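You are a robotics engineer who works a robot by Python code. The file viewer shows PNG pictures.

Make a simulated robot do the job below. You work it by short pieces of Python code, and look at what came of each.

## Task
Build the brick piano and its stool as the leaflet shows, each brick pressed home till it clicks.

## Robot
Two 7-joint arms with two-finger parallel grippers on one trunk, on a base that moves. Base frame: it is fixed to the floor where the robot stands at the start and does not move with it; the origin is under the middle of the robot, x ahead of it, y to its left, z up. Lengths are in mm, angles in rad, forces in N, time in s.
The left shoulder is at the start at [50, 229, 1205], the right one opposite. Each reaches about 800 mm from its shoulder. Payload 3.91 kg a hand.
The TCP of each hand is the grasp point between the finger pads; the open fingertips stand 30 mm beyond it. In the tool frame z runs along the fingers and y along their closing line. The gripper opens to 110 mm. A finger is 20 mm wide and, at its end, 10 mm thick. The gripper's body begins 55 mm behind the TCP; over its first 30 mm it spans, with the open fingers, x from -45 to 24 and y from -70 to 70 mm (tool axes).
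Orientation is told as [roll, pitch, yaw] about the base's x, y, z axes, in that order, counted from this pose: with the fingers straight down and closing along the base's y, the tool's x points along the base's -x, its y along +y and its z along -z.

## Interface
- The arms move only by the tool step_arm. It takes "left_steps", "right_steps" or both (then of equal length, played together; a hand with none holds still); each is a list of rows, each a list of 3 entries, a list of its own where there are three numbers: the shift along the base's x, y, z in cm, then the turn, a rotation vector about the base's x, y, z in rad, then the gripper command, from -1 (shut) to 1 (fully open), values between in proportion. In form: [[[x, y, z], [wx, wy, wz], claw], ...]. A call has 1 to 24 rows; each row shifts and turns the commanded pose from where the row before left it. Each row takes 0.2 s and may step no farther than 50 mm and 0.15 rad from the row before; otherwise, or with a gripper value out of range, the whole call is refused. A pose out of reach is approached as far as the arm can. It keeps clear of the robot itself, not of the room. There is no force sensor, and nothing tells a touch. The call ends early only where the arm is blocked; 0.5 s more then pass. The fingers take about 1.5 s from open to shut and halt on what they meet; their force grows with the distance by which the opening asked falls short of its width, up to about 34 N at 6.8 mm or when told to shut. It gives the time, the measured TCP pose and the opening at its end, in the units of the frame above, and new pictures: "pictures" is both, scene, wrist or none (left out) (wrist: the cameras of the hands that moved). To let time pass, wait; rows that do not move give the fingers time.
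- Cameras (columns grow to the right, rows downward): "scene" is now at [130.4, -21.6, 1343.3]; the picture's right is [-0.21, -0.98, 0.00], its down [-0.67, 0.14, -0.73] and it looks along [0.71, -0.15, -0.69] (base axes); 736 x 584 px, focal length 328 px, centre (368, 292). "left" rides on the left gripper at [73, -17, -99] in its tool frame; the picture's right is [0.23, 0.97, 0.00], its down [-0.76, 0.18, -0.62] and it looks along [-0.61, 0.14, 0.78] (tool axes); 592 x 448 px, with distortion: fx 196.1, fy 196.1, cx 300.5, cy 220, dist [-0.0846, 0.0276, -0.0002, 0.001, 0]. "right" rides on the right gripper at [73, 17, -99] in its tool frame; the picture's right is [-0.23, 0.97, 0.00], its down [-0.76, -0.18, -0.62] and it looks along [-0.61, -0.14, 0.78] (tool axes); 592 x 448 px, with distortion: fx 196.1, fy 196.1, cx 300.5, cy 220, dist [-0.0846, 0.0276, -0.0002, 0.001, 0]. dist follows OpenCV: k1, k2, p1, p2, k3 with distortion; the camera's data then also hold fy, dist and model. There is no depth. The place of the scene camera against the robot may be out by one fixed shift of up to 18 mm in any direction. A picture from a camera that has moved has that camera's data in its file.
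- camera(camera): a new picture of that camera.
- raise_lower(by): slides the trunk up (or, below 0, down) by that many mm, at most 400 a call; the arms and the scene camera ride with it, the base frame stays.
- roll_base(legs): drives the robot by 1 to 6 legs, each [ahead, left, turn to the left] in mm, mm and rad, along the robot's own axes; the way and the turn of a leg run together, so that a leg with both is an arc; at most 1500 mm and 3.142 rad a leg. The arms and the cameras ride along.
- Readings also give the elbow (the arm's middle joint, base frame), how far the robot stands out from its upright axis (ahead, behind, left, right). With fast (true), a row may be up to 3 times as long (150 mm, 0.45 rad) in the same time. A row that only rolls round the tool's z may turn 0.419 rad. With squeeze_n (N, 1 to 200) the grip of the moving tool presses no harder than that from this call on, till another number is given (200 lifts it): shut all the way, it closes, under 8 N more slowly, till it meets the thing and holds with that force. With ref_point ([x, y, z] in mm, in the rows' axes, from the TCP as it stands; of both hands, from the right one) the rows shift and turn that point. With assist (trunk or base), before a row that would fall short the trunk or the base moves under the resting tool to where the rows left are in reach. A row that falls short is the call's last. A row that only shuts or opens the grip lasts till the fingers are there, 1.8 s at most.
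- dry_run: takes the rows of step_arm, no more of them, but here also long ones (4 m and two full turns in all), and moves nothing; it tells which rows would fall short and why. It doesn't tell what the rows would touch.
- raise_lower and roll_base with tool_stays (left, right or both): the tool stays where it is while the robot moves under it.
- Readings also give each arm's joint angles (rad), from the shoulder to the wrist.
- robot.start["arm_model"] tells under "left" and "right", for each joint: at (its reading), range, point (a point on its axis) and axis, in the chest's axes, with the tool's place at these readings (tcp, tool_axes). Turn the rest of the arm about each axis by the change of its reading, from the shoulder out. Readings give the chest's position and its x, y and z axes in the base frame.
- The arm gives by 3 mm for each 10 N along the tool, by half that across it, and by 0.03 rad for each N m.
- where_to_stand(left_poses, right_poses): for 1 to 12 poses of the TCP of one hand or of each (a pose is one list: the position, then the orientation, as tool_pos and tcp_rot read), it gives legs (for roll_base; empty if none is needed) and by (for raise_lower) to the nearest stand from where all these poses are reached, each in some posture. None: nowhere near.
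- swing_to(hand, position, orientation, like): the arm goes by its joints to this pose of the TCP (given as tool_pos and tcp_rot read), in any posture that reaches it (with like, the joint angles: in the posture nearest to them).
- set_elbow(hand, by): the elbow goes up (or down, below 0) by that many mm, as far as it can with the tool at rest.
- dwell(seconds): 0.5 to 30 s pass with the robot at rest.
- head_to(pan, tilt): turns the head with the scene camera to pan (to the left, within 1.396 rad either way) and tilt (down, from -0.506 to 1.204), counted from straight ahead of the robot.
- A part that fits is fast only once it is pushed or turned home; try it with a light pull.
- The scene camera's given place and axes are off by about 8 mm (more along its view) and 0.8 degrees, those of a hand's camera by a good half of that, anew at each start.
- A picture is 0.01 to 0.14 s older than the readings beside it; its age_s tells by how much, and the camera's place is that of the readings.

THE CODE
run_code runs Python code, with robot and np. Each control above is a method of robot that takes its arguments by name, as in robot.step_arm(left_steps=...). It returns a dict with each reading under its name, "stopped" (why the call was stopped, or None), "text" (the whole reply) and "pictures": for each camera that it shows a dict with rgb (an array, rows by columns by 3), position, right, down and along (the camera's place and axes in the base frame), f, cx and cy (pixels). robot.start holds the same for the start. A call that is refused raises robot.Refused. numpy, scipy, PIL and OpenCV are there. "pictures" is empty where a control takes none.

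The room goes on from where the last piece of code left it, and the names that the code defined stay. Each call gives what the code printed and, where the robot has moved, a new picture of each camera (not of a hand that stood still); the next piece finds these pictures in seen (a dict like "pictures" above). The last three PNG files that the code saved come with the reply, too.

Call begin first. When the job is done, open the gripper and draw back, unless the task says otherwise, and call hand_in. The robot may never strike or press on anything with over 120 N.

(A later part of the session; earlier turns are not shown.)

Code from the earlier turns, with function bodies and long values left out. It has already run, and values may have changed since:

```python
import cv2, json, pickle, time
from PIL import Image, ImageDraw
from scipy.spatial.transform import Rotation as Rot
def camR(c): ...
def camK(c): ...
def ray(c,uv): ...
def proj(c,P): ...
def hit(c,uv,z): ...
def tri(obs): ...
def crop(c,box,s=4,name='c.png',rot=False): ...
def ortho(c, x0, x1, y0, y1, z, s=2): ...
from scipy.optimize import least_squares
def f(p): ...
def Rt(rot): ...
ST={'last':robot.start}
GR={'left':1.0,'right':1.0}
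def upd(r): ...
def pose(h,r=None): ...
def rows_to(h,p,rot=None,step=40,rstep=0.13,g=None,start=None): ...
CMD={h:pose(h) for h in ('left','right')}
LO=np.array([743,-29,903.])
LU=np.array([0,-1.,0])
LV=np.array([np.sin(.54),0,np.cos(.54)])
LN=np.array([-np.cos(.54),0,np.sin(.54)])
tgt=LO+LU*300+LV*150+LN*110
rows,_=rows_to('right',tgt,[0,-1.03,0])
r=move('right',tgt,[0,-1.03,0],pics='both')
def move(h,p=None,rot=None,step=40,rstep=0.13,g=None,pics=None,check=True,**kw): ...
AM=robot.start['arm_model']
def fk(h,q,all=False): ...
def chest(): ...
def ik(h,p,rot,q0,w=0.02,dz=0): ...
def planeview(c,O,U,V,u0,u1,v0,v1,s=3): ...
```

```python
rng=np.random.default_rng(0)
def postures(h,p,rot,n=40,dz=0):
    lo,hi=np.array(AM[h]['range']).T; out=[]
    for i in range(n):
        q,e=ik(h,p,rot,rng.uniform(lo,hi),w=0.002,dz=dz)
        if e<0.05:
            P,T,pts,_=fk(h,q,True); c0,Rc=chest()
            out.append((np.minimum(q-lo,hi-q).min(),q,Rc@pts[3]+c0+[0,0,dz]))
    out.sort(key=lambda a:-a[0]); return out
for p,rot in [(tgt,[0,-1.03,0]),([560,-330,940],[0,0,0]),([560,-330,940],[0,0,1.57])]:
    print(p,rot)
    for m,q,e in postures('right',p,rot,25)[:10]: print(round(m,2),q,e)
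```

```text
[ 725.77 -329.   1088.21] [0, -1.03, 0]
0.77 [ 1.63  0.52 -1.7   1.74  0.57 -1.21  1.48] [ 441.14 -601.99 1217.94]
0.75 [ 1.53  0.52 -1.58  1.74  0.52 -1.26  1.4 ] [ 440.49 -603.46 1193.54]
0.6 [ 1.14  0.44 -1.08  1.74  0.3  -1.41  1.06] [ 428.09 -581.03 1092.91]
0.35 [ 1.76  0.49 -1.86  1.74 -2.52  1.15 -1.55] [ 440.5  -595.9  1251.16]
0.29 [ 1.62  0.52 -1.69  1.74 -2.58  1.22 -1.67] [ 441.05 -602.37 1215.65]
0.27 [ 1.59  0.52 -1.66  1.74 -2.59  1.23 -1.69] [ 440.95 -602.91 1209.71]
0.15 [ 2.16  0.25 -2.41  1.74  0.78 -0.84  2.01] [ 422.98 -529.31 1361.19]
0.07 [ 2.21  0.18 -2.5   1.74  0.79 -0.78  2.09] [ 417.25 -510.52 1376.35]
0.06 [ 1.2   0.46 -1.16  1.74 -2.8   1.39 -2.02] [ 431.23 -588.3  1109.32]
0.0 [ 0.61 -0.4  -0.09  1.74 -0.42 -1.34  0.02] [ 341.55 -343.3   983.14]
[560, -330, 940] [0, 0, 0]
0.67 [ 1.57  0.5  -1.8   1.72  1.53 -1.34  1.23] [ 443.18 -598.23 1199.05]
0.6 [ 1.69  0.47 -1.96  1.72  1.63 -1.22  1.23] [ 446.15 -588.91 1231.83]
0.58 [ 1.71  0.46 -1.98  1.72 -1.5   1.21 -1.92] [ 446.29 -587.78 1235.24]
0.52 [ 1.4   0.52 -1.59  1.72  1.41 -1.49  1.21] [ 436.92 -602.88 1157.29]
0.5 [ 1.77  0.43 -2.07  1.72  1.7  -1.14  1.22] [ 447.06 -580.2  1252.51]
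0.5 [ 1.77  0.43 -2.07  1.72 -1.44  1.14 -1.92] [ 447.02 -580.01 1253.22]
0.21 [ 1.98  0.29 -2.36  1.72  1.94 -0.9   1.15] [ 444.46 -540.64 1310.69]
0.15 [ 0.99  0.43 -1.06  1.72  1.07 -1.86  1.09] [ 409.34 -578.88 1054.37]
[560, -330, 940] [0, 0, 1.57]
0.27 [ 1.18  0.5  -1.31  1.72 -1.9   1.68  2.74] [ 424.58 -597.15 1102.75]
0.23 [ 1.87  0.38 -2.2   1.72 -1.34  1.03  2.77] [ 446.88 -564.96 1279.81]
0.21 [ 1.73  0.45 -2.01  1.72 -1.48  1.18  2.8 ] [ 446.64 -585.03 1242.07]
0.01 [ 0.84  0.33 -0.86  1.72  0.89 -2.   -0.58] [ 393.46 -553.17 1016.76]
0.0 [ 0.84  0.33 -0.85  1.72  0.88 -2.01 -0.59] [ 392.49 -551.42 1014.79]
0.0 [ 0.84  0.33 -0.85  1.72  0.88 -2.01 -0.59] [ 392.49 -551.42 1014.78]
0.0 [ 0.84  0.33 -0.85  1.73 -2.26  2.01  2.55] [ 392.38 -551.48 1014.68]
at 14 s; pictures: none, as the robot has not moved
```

```python
r=move('right',[480,-560,1280],[0,0,0])
print(r['right_joint angles'])
ps=postures('right',[480,-560,1280],[0,0,0],40)
for m,q,e in ps[:14]: print(round(m,2),q,e)
ps=postures('right',[600,-560,1200],[0,-0.3,0],40)
for m,q,e in ps[:8]: print(round(m,2),q,e)
```

```text
[-0.52, 2.108, 1.115, 1.721, -0.986, 1.948, -2.461]
0.24 [-0.15  2.32  0.53  1.74  2.36 -1.69  0.49] [ 211.67 -685.94 1420.05]
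0.16 [-0.09  2.4   0.41  1.74 -0.71  1.63 -2.72] [ 201.75 -669.46 1437.63]
0.15 [ 2.82  0.95 -2.33  1.74 -0.9   1.82 -2.53] [ 234.99 -711.11 1382.9 ]
0.12 [-0.43  2.14  0.97  1.74 -0.95  1.89 -2.48] [ 247.1  -719.04 1365.51]
0.06 [ 2.91  0.89 -2.47  1.74  2.29 -1.76  0.55] [ 223.63 -700.68 1400.44]
0.03 [-0.62  2.09  1.23  1.74  2.12 -1.98  0.72] [ 265.75 -726.47 1340.6 ]
0.0 [ 2.97  0.84 -2.57  1.74 -0.8   1.71 -2.63] [ 215.34 -691.23 1413.58]
0.0 [ 2.47  1.06 -1.84  1.74 -1.04  2.01 -2.4 ] [ 270.69 -727.77 1334.02]
0.0 [ 2.47  1.06 -1.84  1.74  2.1  -2.01  0.74] [ 270.76 -727.69 1334.12]
0.0 [ 2.85 -0.4   2.38  1.74 -2.65 -1.48 -0.77] [ 257.39 -358.27 1480.39]
0.0 [ 2.97  0.84 -2.57  1.74 -0.8   1.71 -2.63] [ 215.33 -691.23 1413.58]
0.0 [ 2.47  1.06 -1.84  1.74 -1.04  2.01 -2.4 ] [ 270.69 -727.77 1334.02]
0.0 [ 2.85 -0.4   2.38  1.74 -2.65 -1.48 -0.77] [ 257.39 -358.27 1480.39]
0.0 [-0.03  2.57  0.22  1.74  2.57 -1.52  0.28] [ 188.17 -631.98 1467.38]
0.44 [ 2.2   1.04 -1.84  1.71  1.74 -1.57  0.64] [ 304.46 -724.45 1304.04]
0.42 [-0.73  2.15  1.01  1.71  1.84 -1.45  0.62] [ 291.62 -717.01 1335.89]
0.41 [-0.72  2.15  1.    1.71 -1.29  1.44 -2.53] [ 290.85 -716.56 1337.53]
0.39 [ 2.45  0.98 -2.17  1.71 -1.28  1.43 -2.53] [ 289.45 -715.28 1341.25]
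0.36 [ 2.06  1.05 -1.65  1.71 -1.47  1.65 -2.49] [ 312.99 -726.38 1284.19]
0.33 [ 2.01  1.05 -1.58  1.71 -1.49  1.67 -2.48] [ 316.05 -726.53 1277.45]
0.28 [-0.48  2.29  0.64  1.71  2.04 -1.26  0.54] [ 274.37 -693.1  1386.05]
0.22 [ 1.78  1.04 -1.28  1.71 -1.59  1.79 -2.48] [ 330.19 -724.2  1247.96]
at 16 s; pictures: scene, right
```

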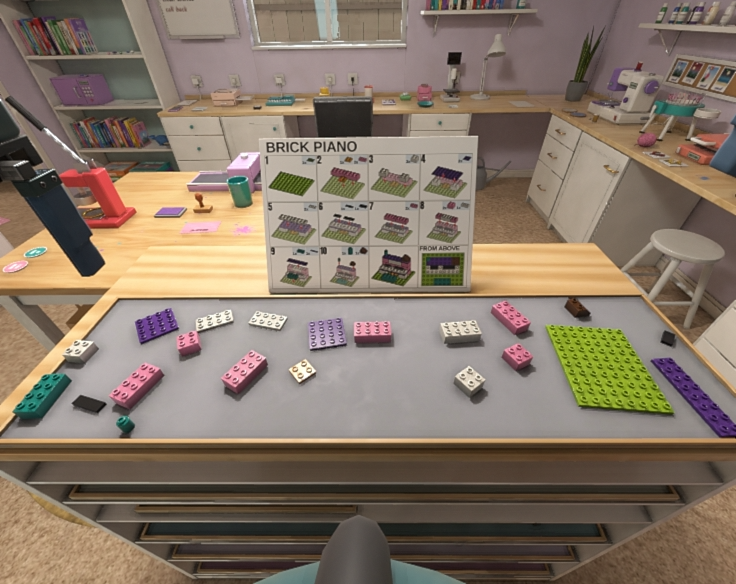

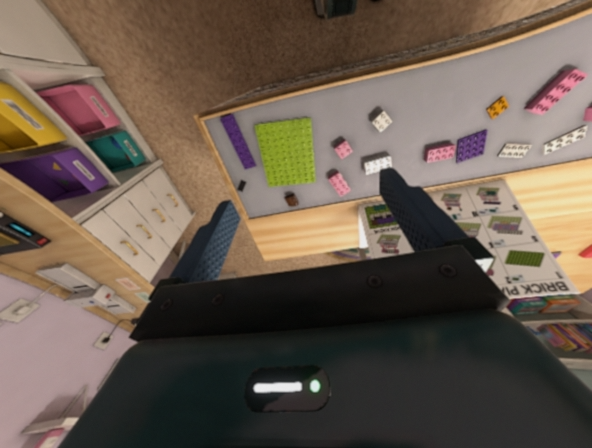

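```python
try:
    r=upd(robot.swing_to(hand='right',position=[580,-620,1260],orientation=[0,-0.3,0],like=[2.2,1.04,-1.84,1.71,1.74,-1.57,0.64]))
    print(r['text']); CMD['right']=pose('right')
except robot.Refused as e: print('refused',e)
```

```text
time: 22.6
left_tool_pos: [469.8, 61.0, 1209.9]
left_tcp_rot: [-0.001, 0.002, 0.003]
left_gripper_width: 109.9
left_joint angles: [2.114, 1.145, -1.546, 1.965, -1.143, 1.95, -2.232]
left_elbow: [285.7, 268.6, 1279.9]
right_tool_pos: [581.1, -620.0, 1259.8]
right_tcp_rot: [0.005, -0.3, 0.002]
right_gripper_width: 110.3
right_joint angles: [2.257, 1.11, -1.716, 1.566, 1.745, -1.772, 0.463]
right_elbow: [281.6, -735.7, 1298.7]
trunk travel left (down, up): [-426.0, 77.0]
robot x, y, heading: [112.6, -237.7, 0.004]
stands out: [494.0, 295.0, 566.0, 559.0]
chest position: [111.1, -237.8, 1205.1]
chest axes: [[1.0, 0.0012, 0.0], [-0.0012, 1.0, 0.0], [0.0, 0.0, 1.0]]
head pan, tilt: [-0.002, 0.719]
at 23 s; pictures: scene, right
```

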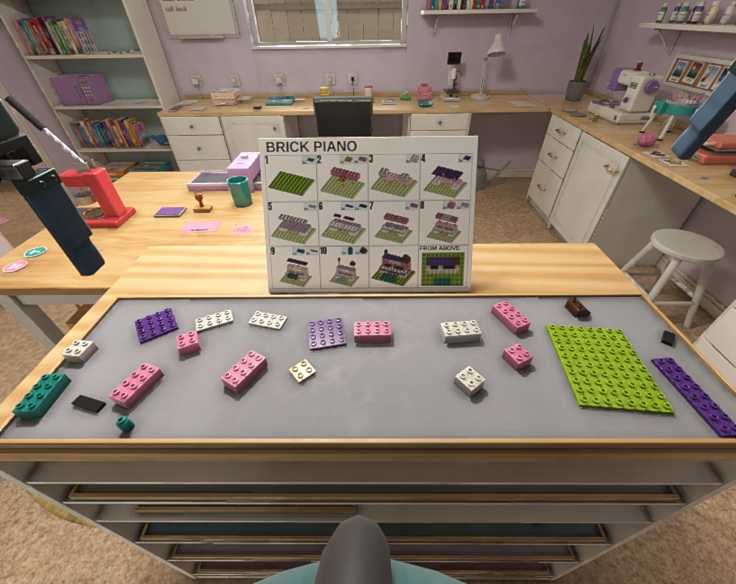

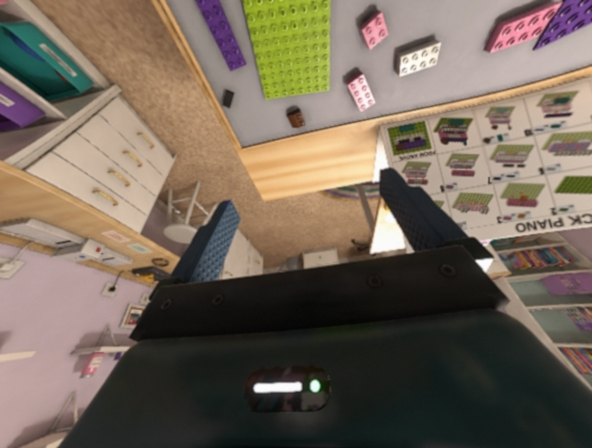

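```python
def snap(h):
    r=upd(robot.camera(camera=h)); c=dict(r['pictures'][h]); 
    if h!='scene' and h+'_tool_pos' in r: c['tp']=np.array(r[h+'_tool_pos']); c['tr']=np.array(r[h+'_tcp_rot'])
    return c
r=move('right',[620,-450,1180],[0,-0.8,0])
r=move('right',LO+LU*300+LV*170+LN*110,[0,-1.03,0])
r0=robot.camera(camera='right'); print(r0.keys()); print(r0['text'])
```

```text
dict_keys(['stopped', 'text', 'taken', 'pictures'])
taken
at 26 s; pictures: scene, right
```

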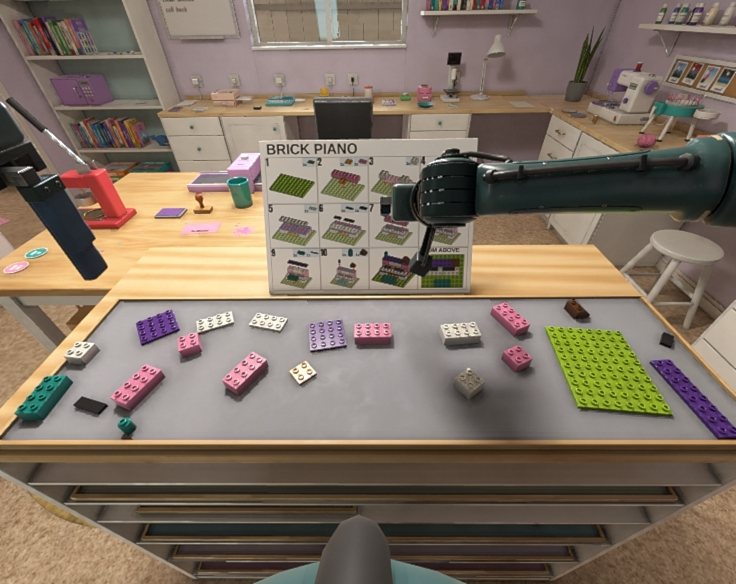

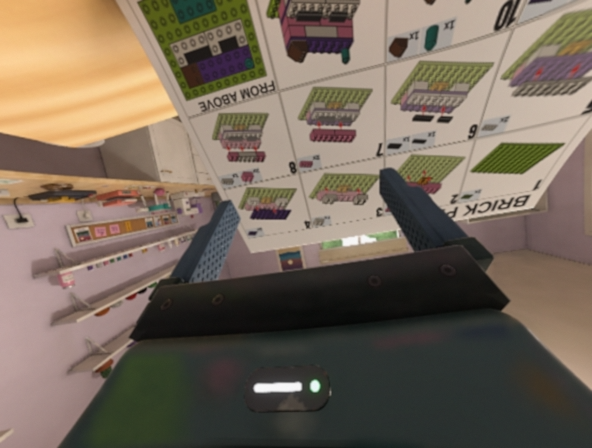

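```python
def snap(h):
    c=dict(robot.camera(camera=h)['pictures'][h])
    if h!='scene':
        c['tp']=np.array(ST['last'][h+'_tool_pos']); c['tr']=np.array(ST['last'][h+'_tcp_rot'])
    return c
A=snap('right')
r=move('right',LO+LU*200+LV*170+LN*110,[0,-1.03,0])
B=snap('right')
ia=planeview(A,LO,LU,LV,0,420,0,320,2); ib=planeview(B,LO,LU,LV,0,420,0,320,2)
sift=cv2.SIFT_create(); ka,da=sift.detectAndCompute(ia,None); kb,db=sift.detectAndCompute(ib,None)
ms=[m for m,n in cv2.BFMatcher().knnMatch(da,db,k=2) if m.distance<0.7*n.distance]
Ps=[]
for m in ms:
    a=np.array(ka[m.queryIdx].pt); b=np.array(kb[m.trainIdx].pt)
    if np.linalg.norm(a-b)>40: continue
    pa=LO+LU*a[0]/2+LV*(320-a[1]/2); pb=LO+LU*b[0]/2+LV*(320-b[1]/2)
    P,e=tri([(A,proj(A,pa)[0]),(B,proj(B,pb)[0])]); Ps.append([(P-LO)@LU,(P-LO)@LV,(P-LO)@LN])
Ps=np.array(Ps); print(len(Ps)); 
s=least_squares(lambda p:p[0]+p[1]*(Ps[:,0]-200)+p[2]*(Ps[:,1]-150)-Ps[:,2],[0,0,0],loss='cauchy'); print(s.x*[1,100,100],np.median(abs(s.fun)))
Image.fromarray(np.vstack([ia,ib])).save('a.png')
```

```text
351
[-10.44  -0.82   2.45] 0.3640409126481696
at 27 s; pictures: scene, right, a.png
```

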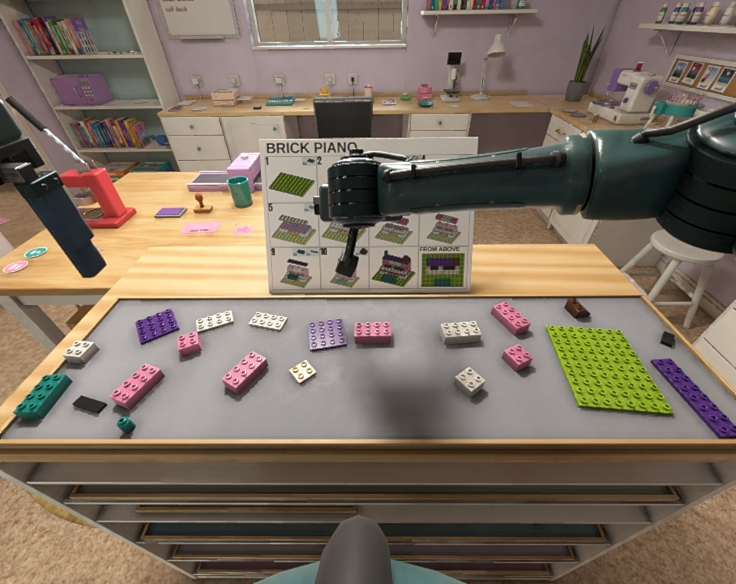

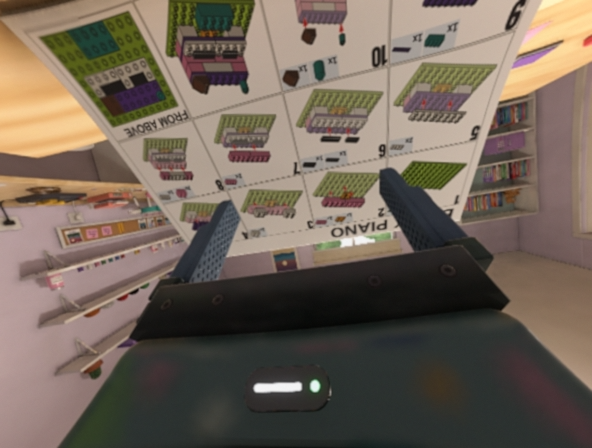

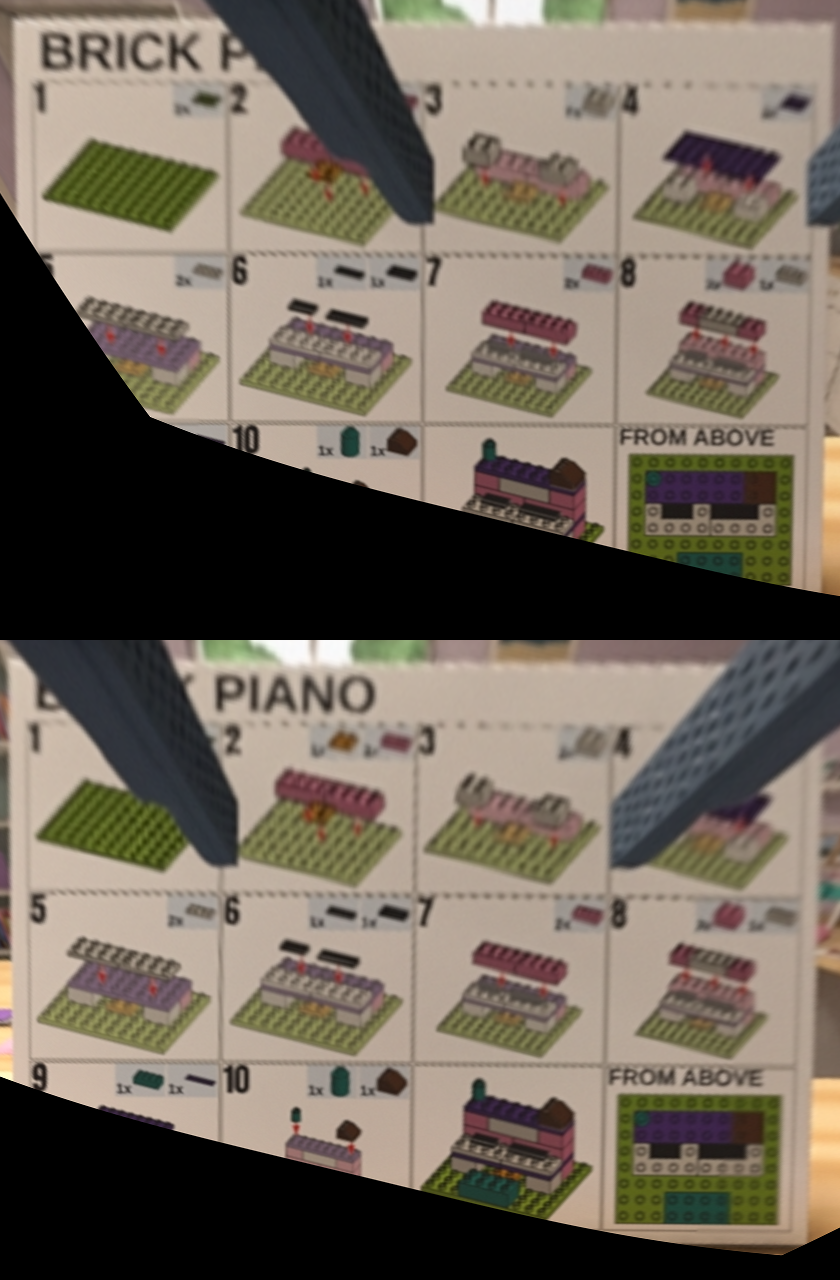

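```python
LO2=LO-LN*10
PAN={}
order=[(2,3),(2,2),(2,1),(2,0),(1,0),(1,1),(1,2),(1,3),(0,3),(0,2),(0,1)]
for i,j in order:
    u=60+98*j; v=236-88*i
    try:
        move('right',LO2+LU*(u-5)+LV*(v+55)+LN*57,[0,-1.03,0])
    except RuntimeError as e:
        print(i,j,str(e)[:300]); continue
    PAN[i,j]=snap('right')
def pv(i,j,s=6):
    u=60+98*j; v=236-88*i
    return planeview(PAN[i,j],LO2,LU,LV,u-56,u+56,v-52,v+50,s)
Image.fromarray(np.vstack([np.hstack([pv(2,0),pv(2,1)]),np.hstack([pv(2,2),pv(2,3)])])).save('a.png')
print(PAN.keys())
```

```text
1 0 right hand would fall short: row 2, 3 (row 2: joint 2 at its end (1 is at the shoulder); short by 23.0 mm and 0.0 rad; no clear posture reaches the last pose from here; it does with the base 100.0 mm ahead and 0.0 to the left; with assist the robot looks for a place from which the rows are in reach)
dict_keys([(2, 3), (2, 2), (2, 1), (2, 0), (1, 1), (1, 2), (1, 3), (0, 3), (0, 2), (0, 1)])
at 38 s; pictures: scene, right, a.png
```

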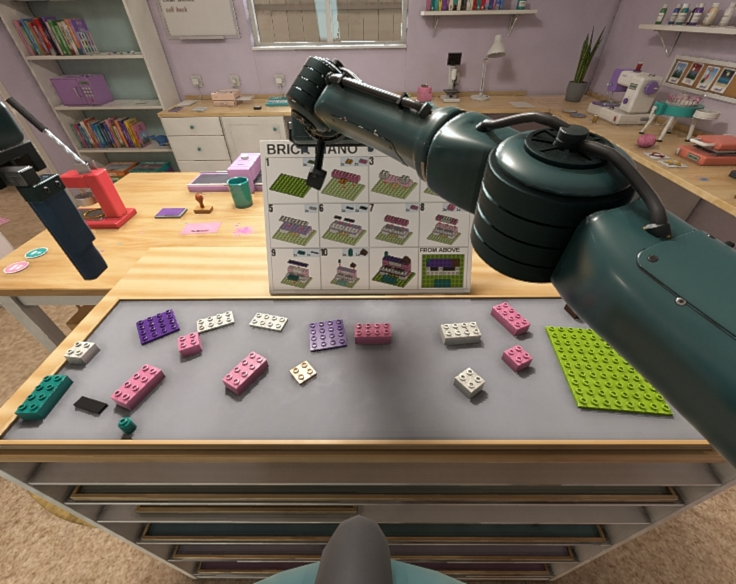

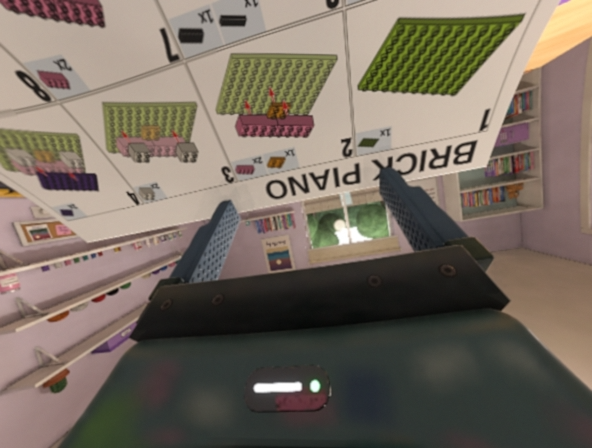

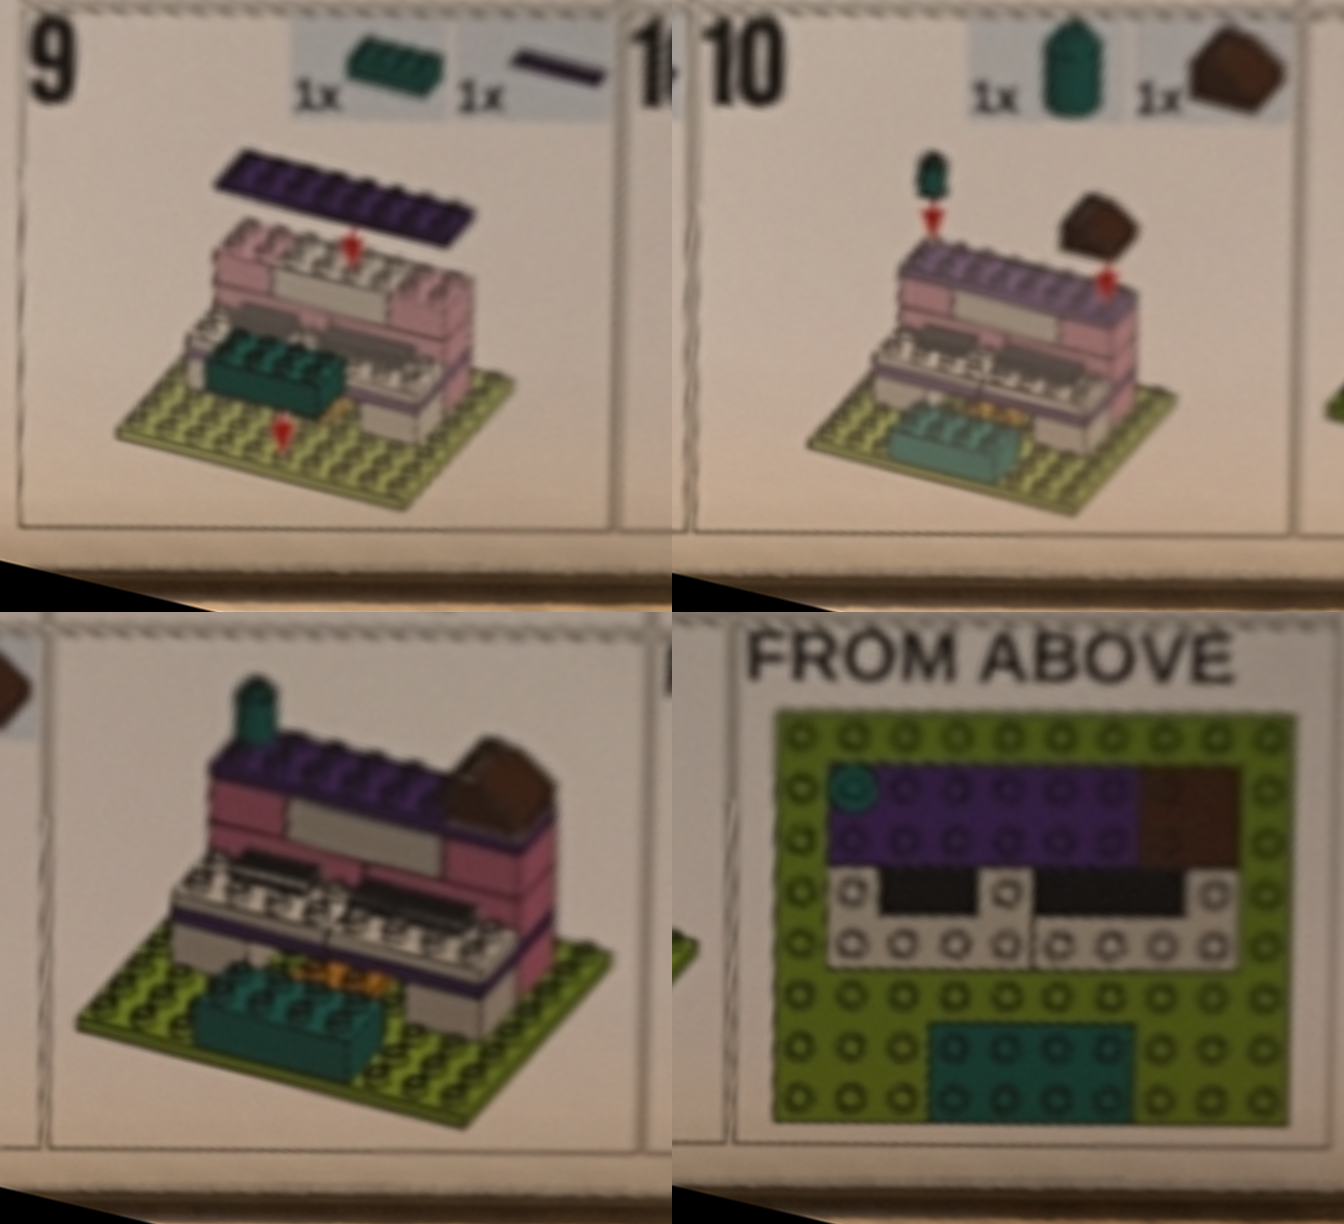

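```python
def gam(im,g=0.65):
    return (255*(im/255.)**g).astype(np.uint8)
def pv2(k,i,j,s=6):
    u=60+98*j; v=236-88*i
    return planeview(PAN[k],LO2,LU,LV,u-56,u+56,v-52,v+50,s)
Image.fromarray(np.vstack([np.hstack([pv(0,1),pv(0,2)]),np.hstack([pv(0,3),pv2((1,1),1,0)])])).save('a.png')
Image.fromarray(np.vstack([np.hstack([pv(1,1),pv(1,2)]),np.hstack([pv(1,3),pv2((0,1),0,0)])])).save('b.png')
a=planeview(PAN[2,1],LO2,LU,LV,155,215,55,115,10); b=planeview(PAN[2,2],LO2,LU,LV,245,305,45,105,10); d=planeview(PAN[2,3],LO2,LU,LV,345,405,40,100,10);e=planeview(PAN[2,2],LO2,LU,LV,155,215,55,115,10)
Image.fromarray(gam(np.vstack([np.hstack([a,b]),np.hstack([d,e])]),0.5)).save('c.png')
```

```text
at 38 s; pictures: a.png, b.png, c.png
```

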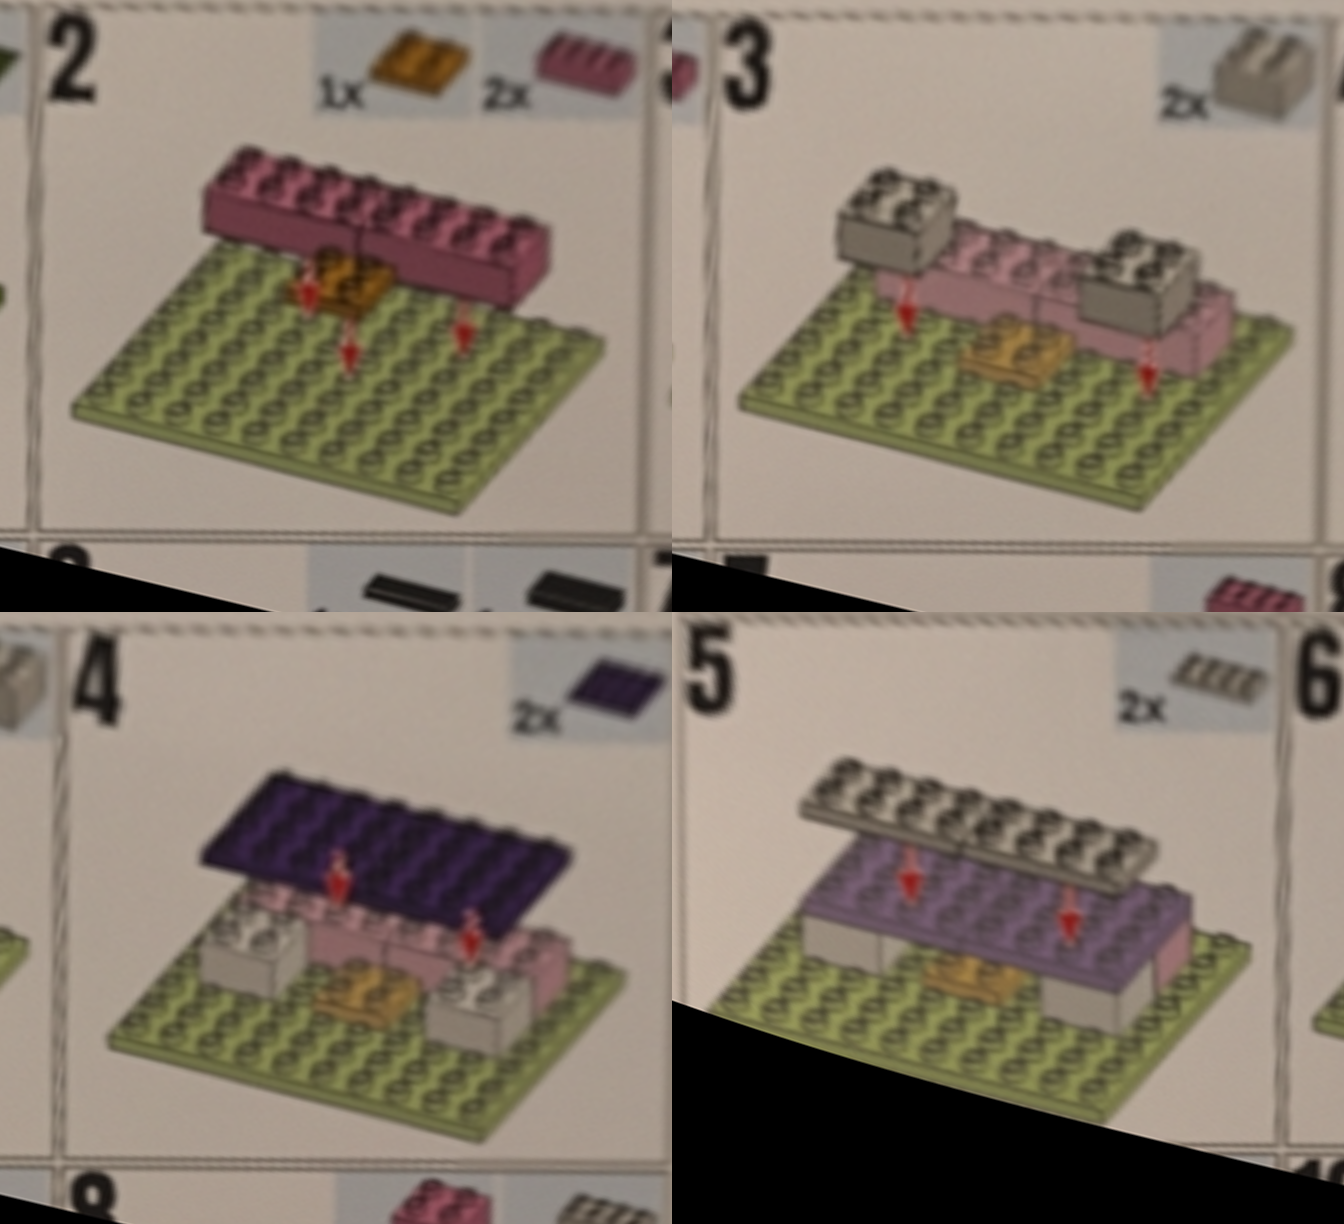

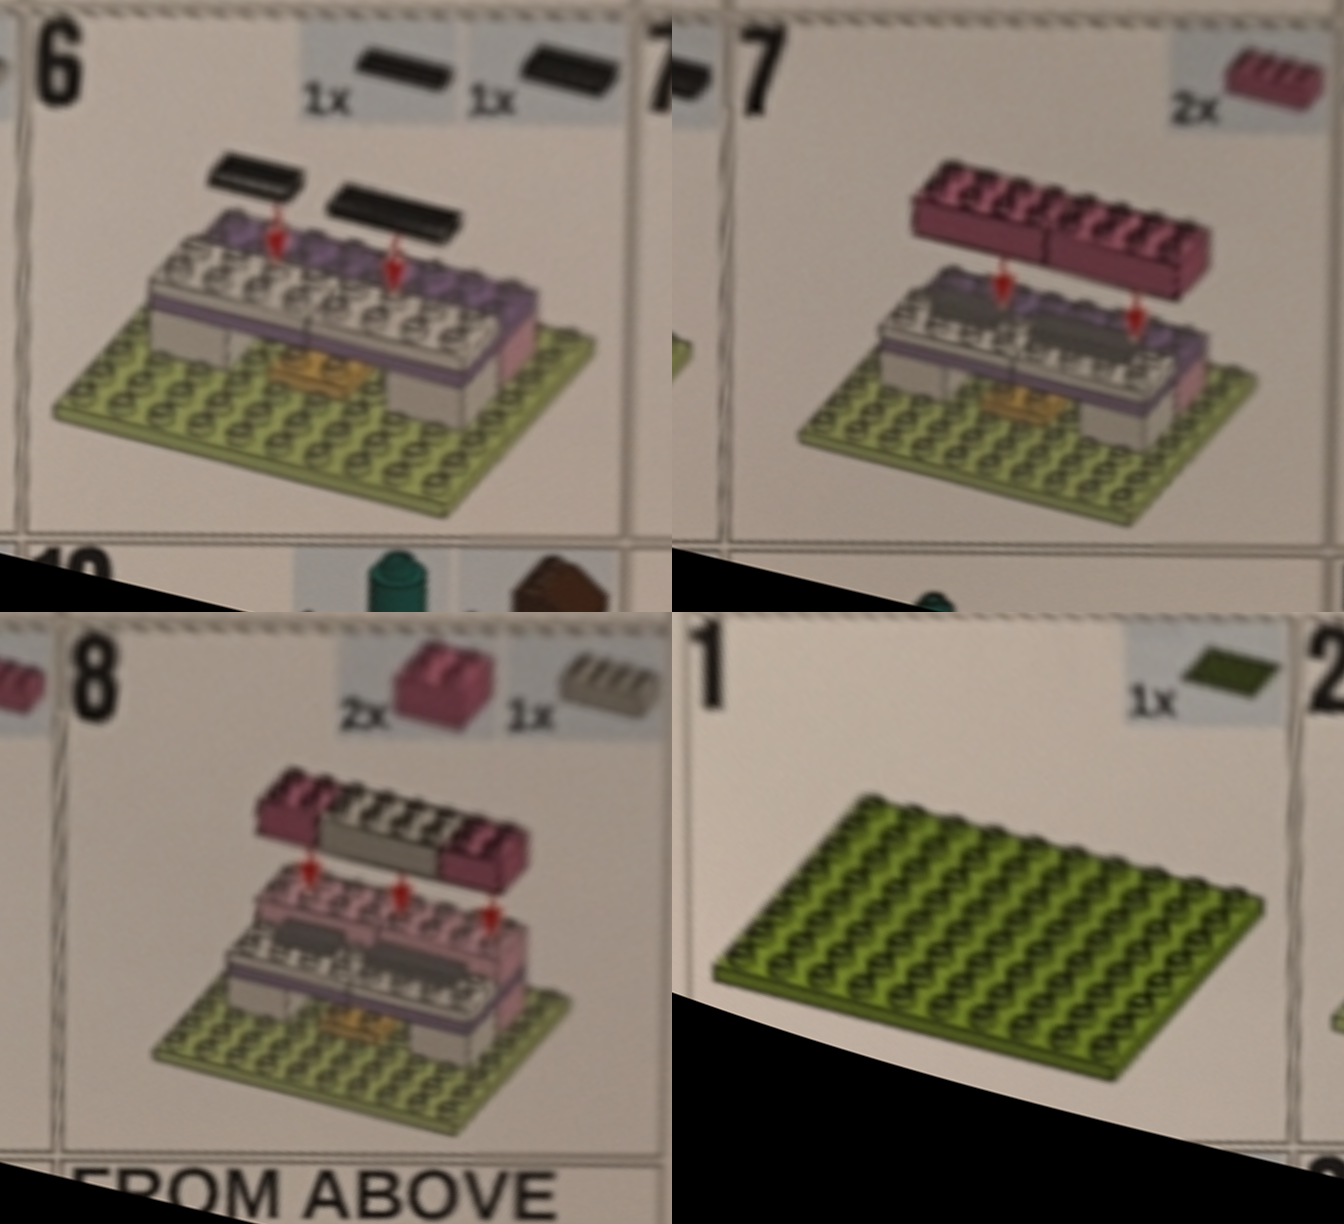

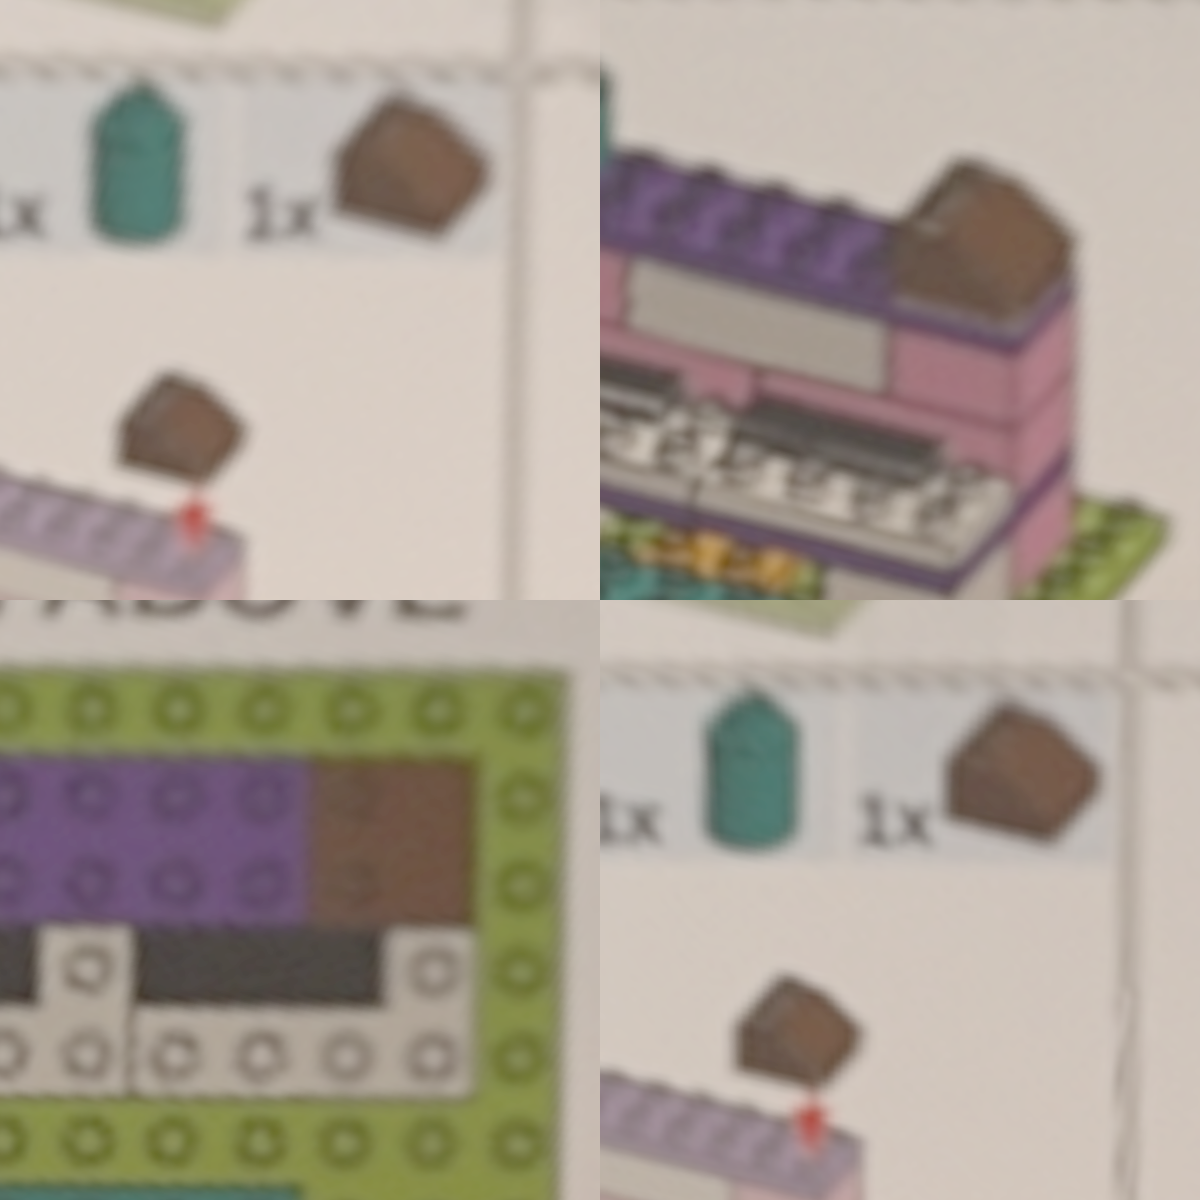

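```python
move('right',LO2+LU*250+LV*270+LN*130,[0,-1.03,0])
move('right',[620,-520,1120],[0,-0.3,0])
r=move('right',[580,-620,1000],[0,0,0])
print(r['text'])
A=snap('right')
crop(A,(100,0,500,280),3.5,'a.png',rot=True)
```

```text
time: 42.6
left_tool_pos: [469.7, 61.3, 1209.6]
left_tcp_rot: [-0.001, 0.002, 0.003]
left_gripper_width: 109.9
left_joint angles: [2.087, 1.152, -1.534, 1.979, -1.155, 1.943, -2.231]
left_elbow: [288.1, 266.4, 1280.5]
right_tool_pos: [576.8, -620.5, 999.3]
right_tcp_rot: [-0.006, -0.001, 0.002]
right_gripper_width: 110.3
right_joint angles: [1.632, 1.157, -1.717, 1.646, 1.583, -1.482, 0.485]
right_elbow: [306.7, -739.9, 1216.1]
right joints allow a turn about the tool's z of: [2.443, -3.491]
trunk travel left (down, up): [-425.0, 78.0]
robot x, y, heading: [112.6, -237.6, 0.004]
stands out: [512.0, 295.0, 567.0, 567.0]
chest position: [111.7, -237.2, 1210.4]
chest axes: [[1.0, 0.0012, 0.0001], [-0.0012, 1.0, -0.0001], [-0.0001, 0.0001, 1.0]]
head pan, tilt: [-0.002, 0.719]
at 43 s; pictures: scene, right, a.png
```

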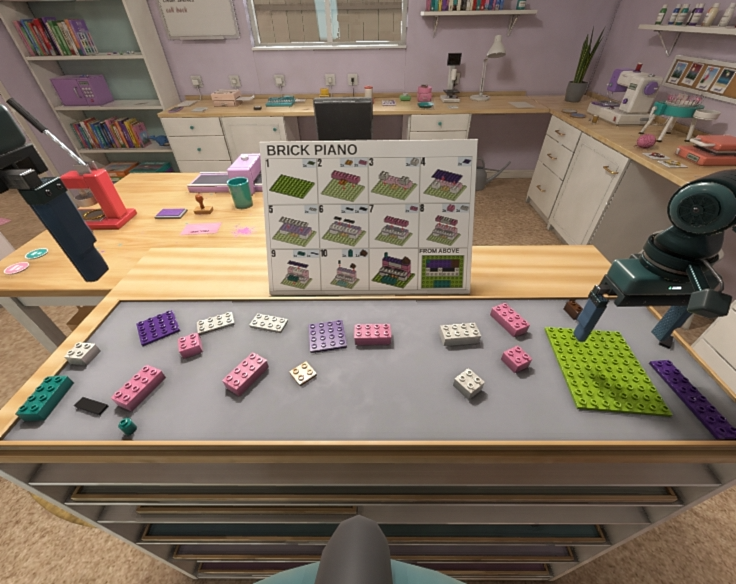

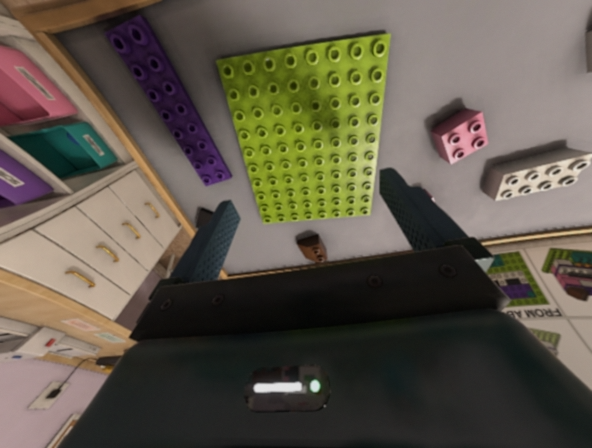

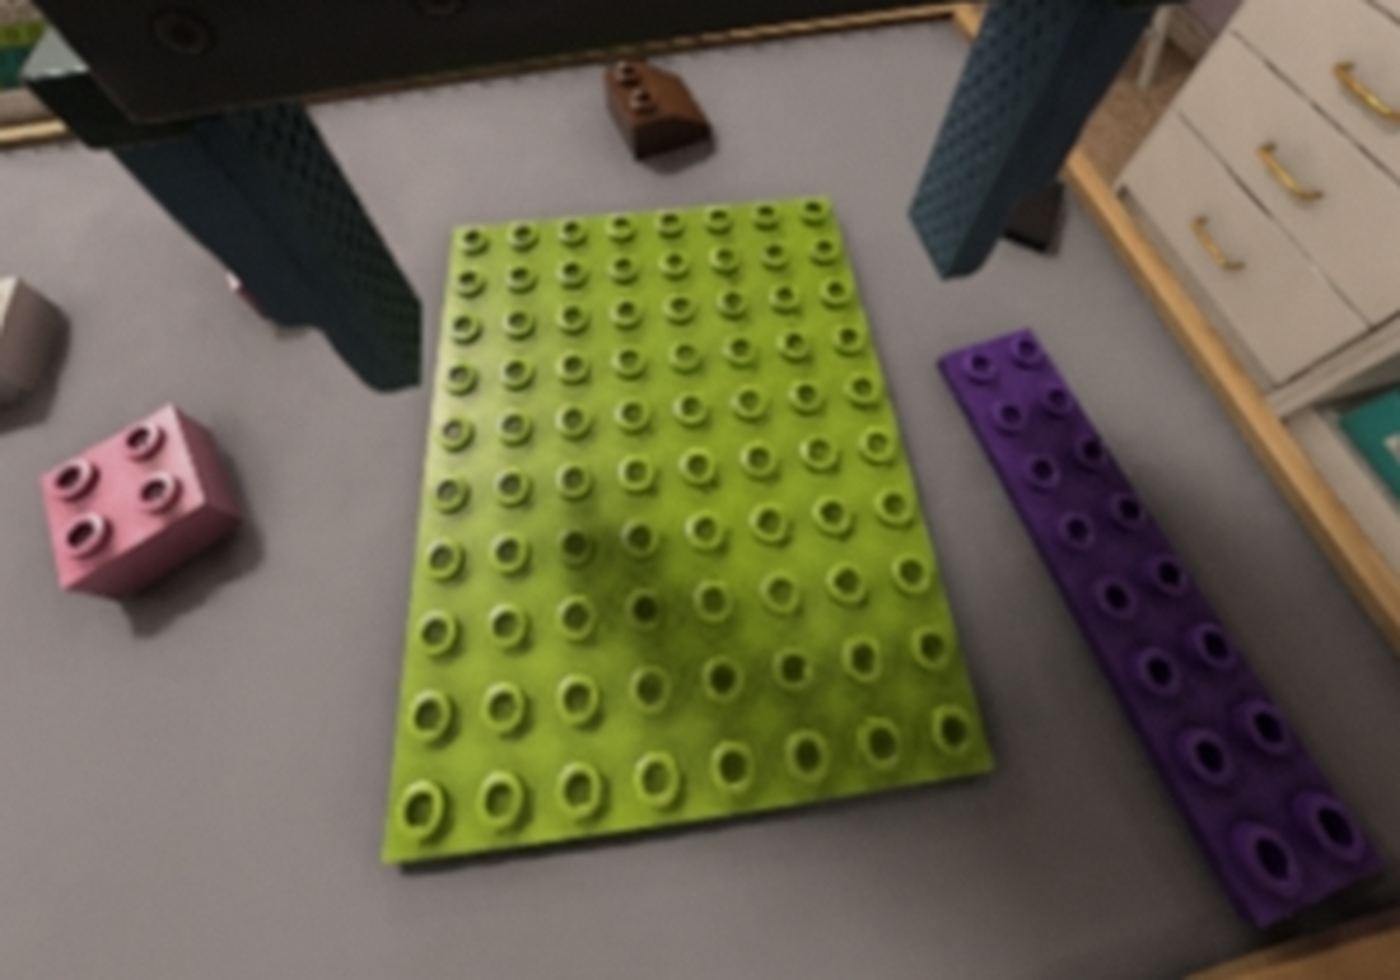

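```python
r=upd(robot.dwell(seconds=1.0)); print(r['right_tool_pos'],r['right_tcp_rot'])
CAL=[]
def camtool(c):
    R=Rt(c['tr']); return R.T@(c['position']-c['tp']),camR(c)@R
def look(h,p,rot,wait=0.5):
    move(h,p,rot)
    if wait: upd(robot.dwell(seconds=wait))
    c=snap(h); c['cmd']=(np.array(p,float),np.array(rot,float)); c['q']=ST['last'][h+'_joint angles']; c['chest']=chest()
    return c
poses=[([580,-620,1000],[0,0,0]),([560,-620,975],[0,0,0]),([600,-620,975],[0,0,0]),([580,-590,975],[0,0,0]),([580,-650,975],[0,0,0]),([580,-620,1050],[0,0,0]),
([570,-620,1000],[0,0,0.7]),([570,-620,985],[0,0,1.5]),([570,-600,1030],[0,0,1.5]),([590,-620,1000],[0,0,-0.7]),([570,-620,985],[0,0,-1.6]),([570,-640,1030],[0,0,-1.6]),
([580,-620,1000],[0,0.3,0]),([560,-620,990],[0,-0.3,0]),([580,-620,1000],[0.3,0,0]),([580,-620,1000],[-0.3,0,0])]
for p,rot in poses:
    try: c=look('right',p,rot)
    except RuntimeError as e: print(p,rot,str(e)[:200]); continue
    CAL.append(c); t,R=camtool(c)
    print(c['tp']-p,1000*(c['tr']-rot),t,Rot.from_matrix(R).as_rotvec()*1000)
```

```text
[577.2, -620.3, 999.7] [-0.006, -0.003, 0.002]
[-2.9 -0.3 -0.4] [-6. -3.  2.] [ 72.57  16.66 -98.42] [  475.15   602.99 -1722.53]
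[ 0.9  1.  -0.6] [-6. -1.  2.] [ 73.57  17.16 -98.78] [  476.73   604.46 -1723.64]
[2.5 0.9 2. ] [-6. -3.  2.] [ 74.47  16.56 -98.02] [  477.13   601.57 -1724.18]
[1.4 0.4 1.6] [-6. -3.  2.] [ 73.97  16.26 -98.92] [  475.     601.94 -1723.92]
[-1.   2.4  2.7] [-6. -1.  3.] [ 72.85  16.33 -98.77] [  476.61   603.49 -1723.64]
[-3.3  2.4  3.7] [-6. -1.  3.] [ 73.35  17.02 -99.48] [  478.18   605.05 -1724.08]
[-1.4  1.2  0.4] [-6.  1. -3.] [  73.16   17.13 -100.03] [  479.15   602.38 -1722.14]
[-1.5  0.4  2.6] [-5.  2. -3.] [ 74.25  16.49 -98.64] [  480.21   601.52 -1722.35]
[-1.4  0.3 -0.9] [-5.  2. -3.] [  73.9    17.11 -101.74] [  478.71   602.13 -1724.04]
[ 0.1 -0.5  0.8] [-6.  2.  5.] [ 73.99  17.95 -99.86] [  479.19   602.45 -1724.03]
[-1.1  0.8 -0.6] [-7.  2. -3.] [ 73.13  17.67 -99.08] [  478.82   601.4  -1722.7 ]
[-2.3  0.3  0.9] [-7.  2. -1.] [ 73.31  18.51 -98.59] [  479.99   601.83 -1723.94]
[0.2 0.1 3. ] [-5.  2. -3.] [ 74.96  16.69 -96.97] [  478.62   606.93 -1722.07]
[-0.3 -0.5  0.8] [-8.  2. -5.] [ 73.3   16.61 -99.64] [  479.19   600.45 -1721.96]
[1.6 1.1 1. ] [-1.  2. -4.] [ 74.04  15.94 -99.57] [  476.44   604.58 -1718.65]
[-0.9 -1.1  1.5] [-9. -3. -3.] [ 72.67  16.35 -98.66] [  477.82   601.12 -1724.65]
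at 73 s; pictures: scene, right
```

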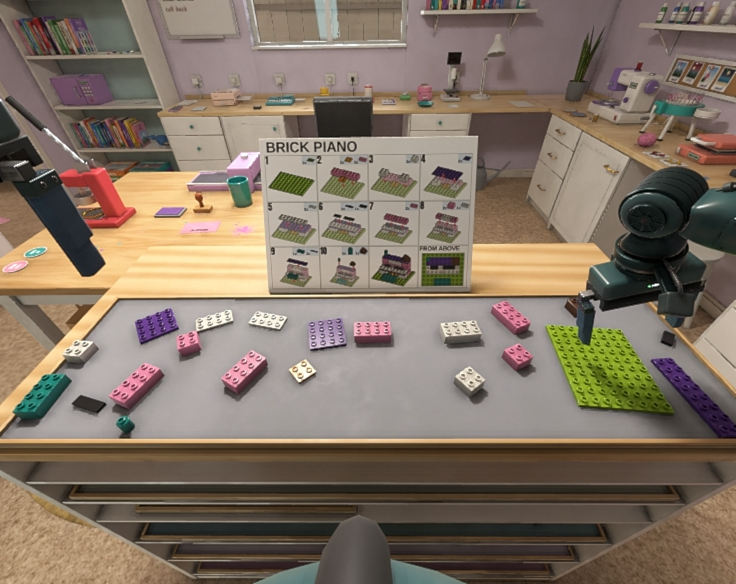

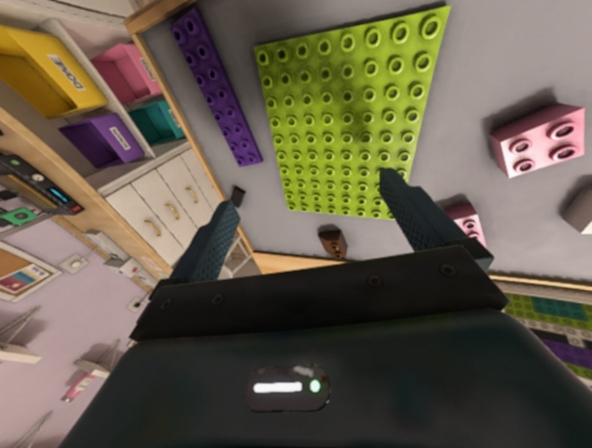

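```python
ims=[ortho(CAL[i],480,670,-720,-530,908,3.6) for i in (1,3,7,10)]
Image.fromarray(np.vstack([np.hstack(ims[:2]),np.hstack(ims[2:])])).save('a.png')
crop(CAL[1],(180,0,460,200),5,'b.png',rot=True)
import os; print(os.cpu_count())
import importlib
for m in ('numba','torch','skimage','matplotlib'):
    print(m, importlib.util.find_spec(m) is not None)
```

```text
2
numba False
torch False
skimage False
matplotlib False
at 73 s; pictures: a.png, b.png
```

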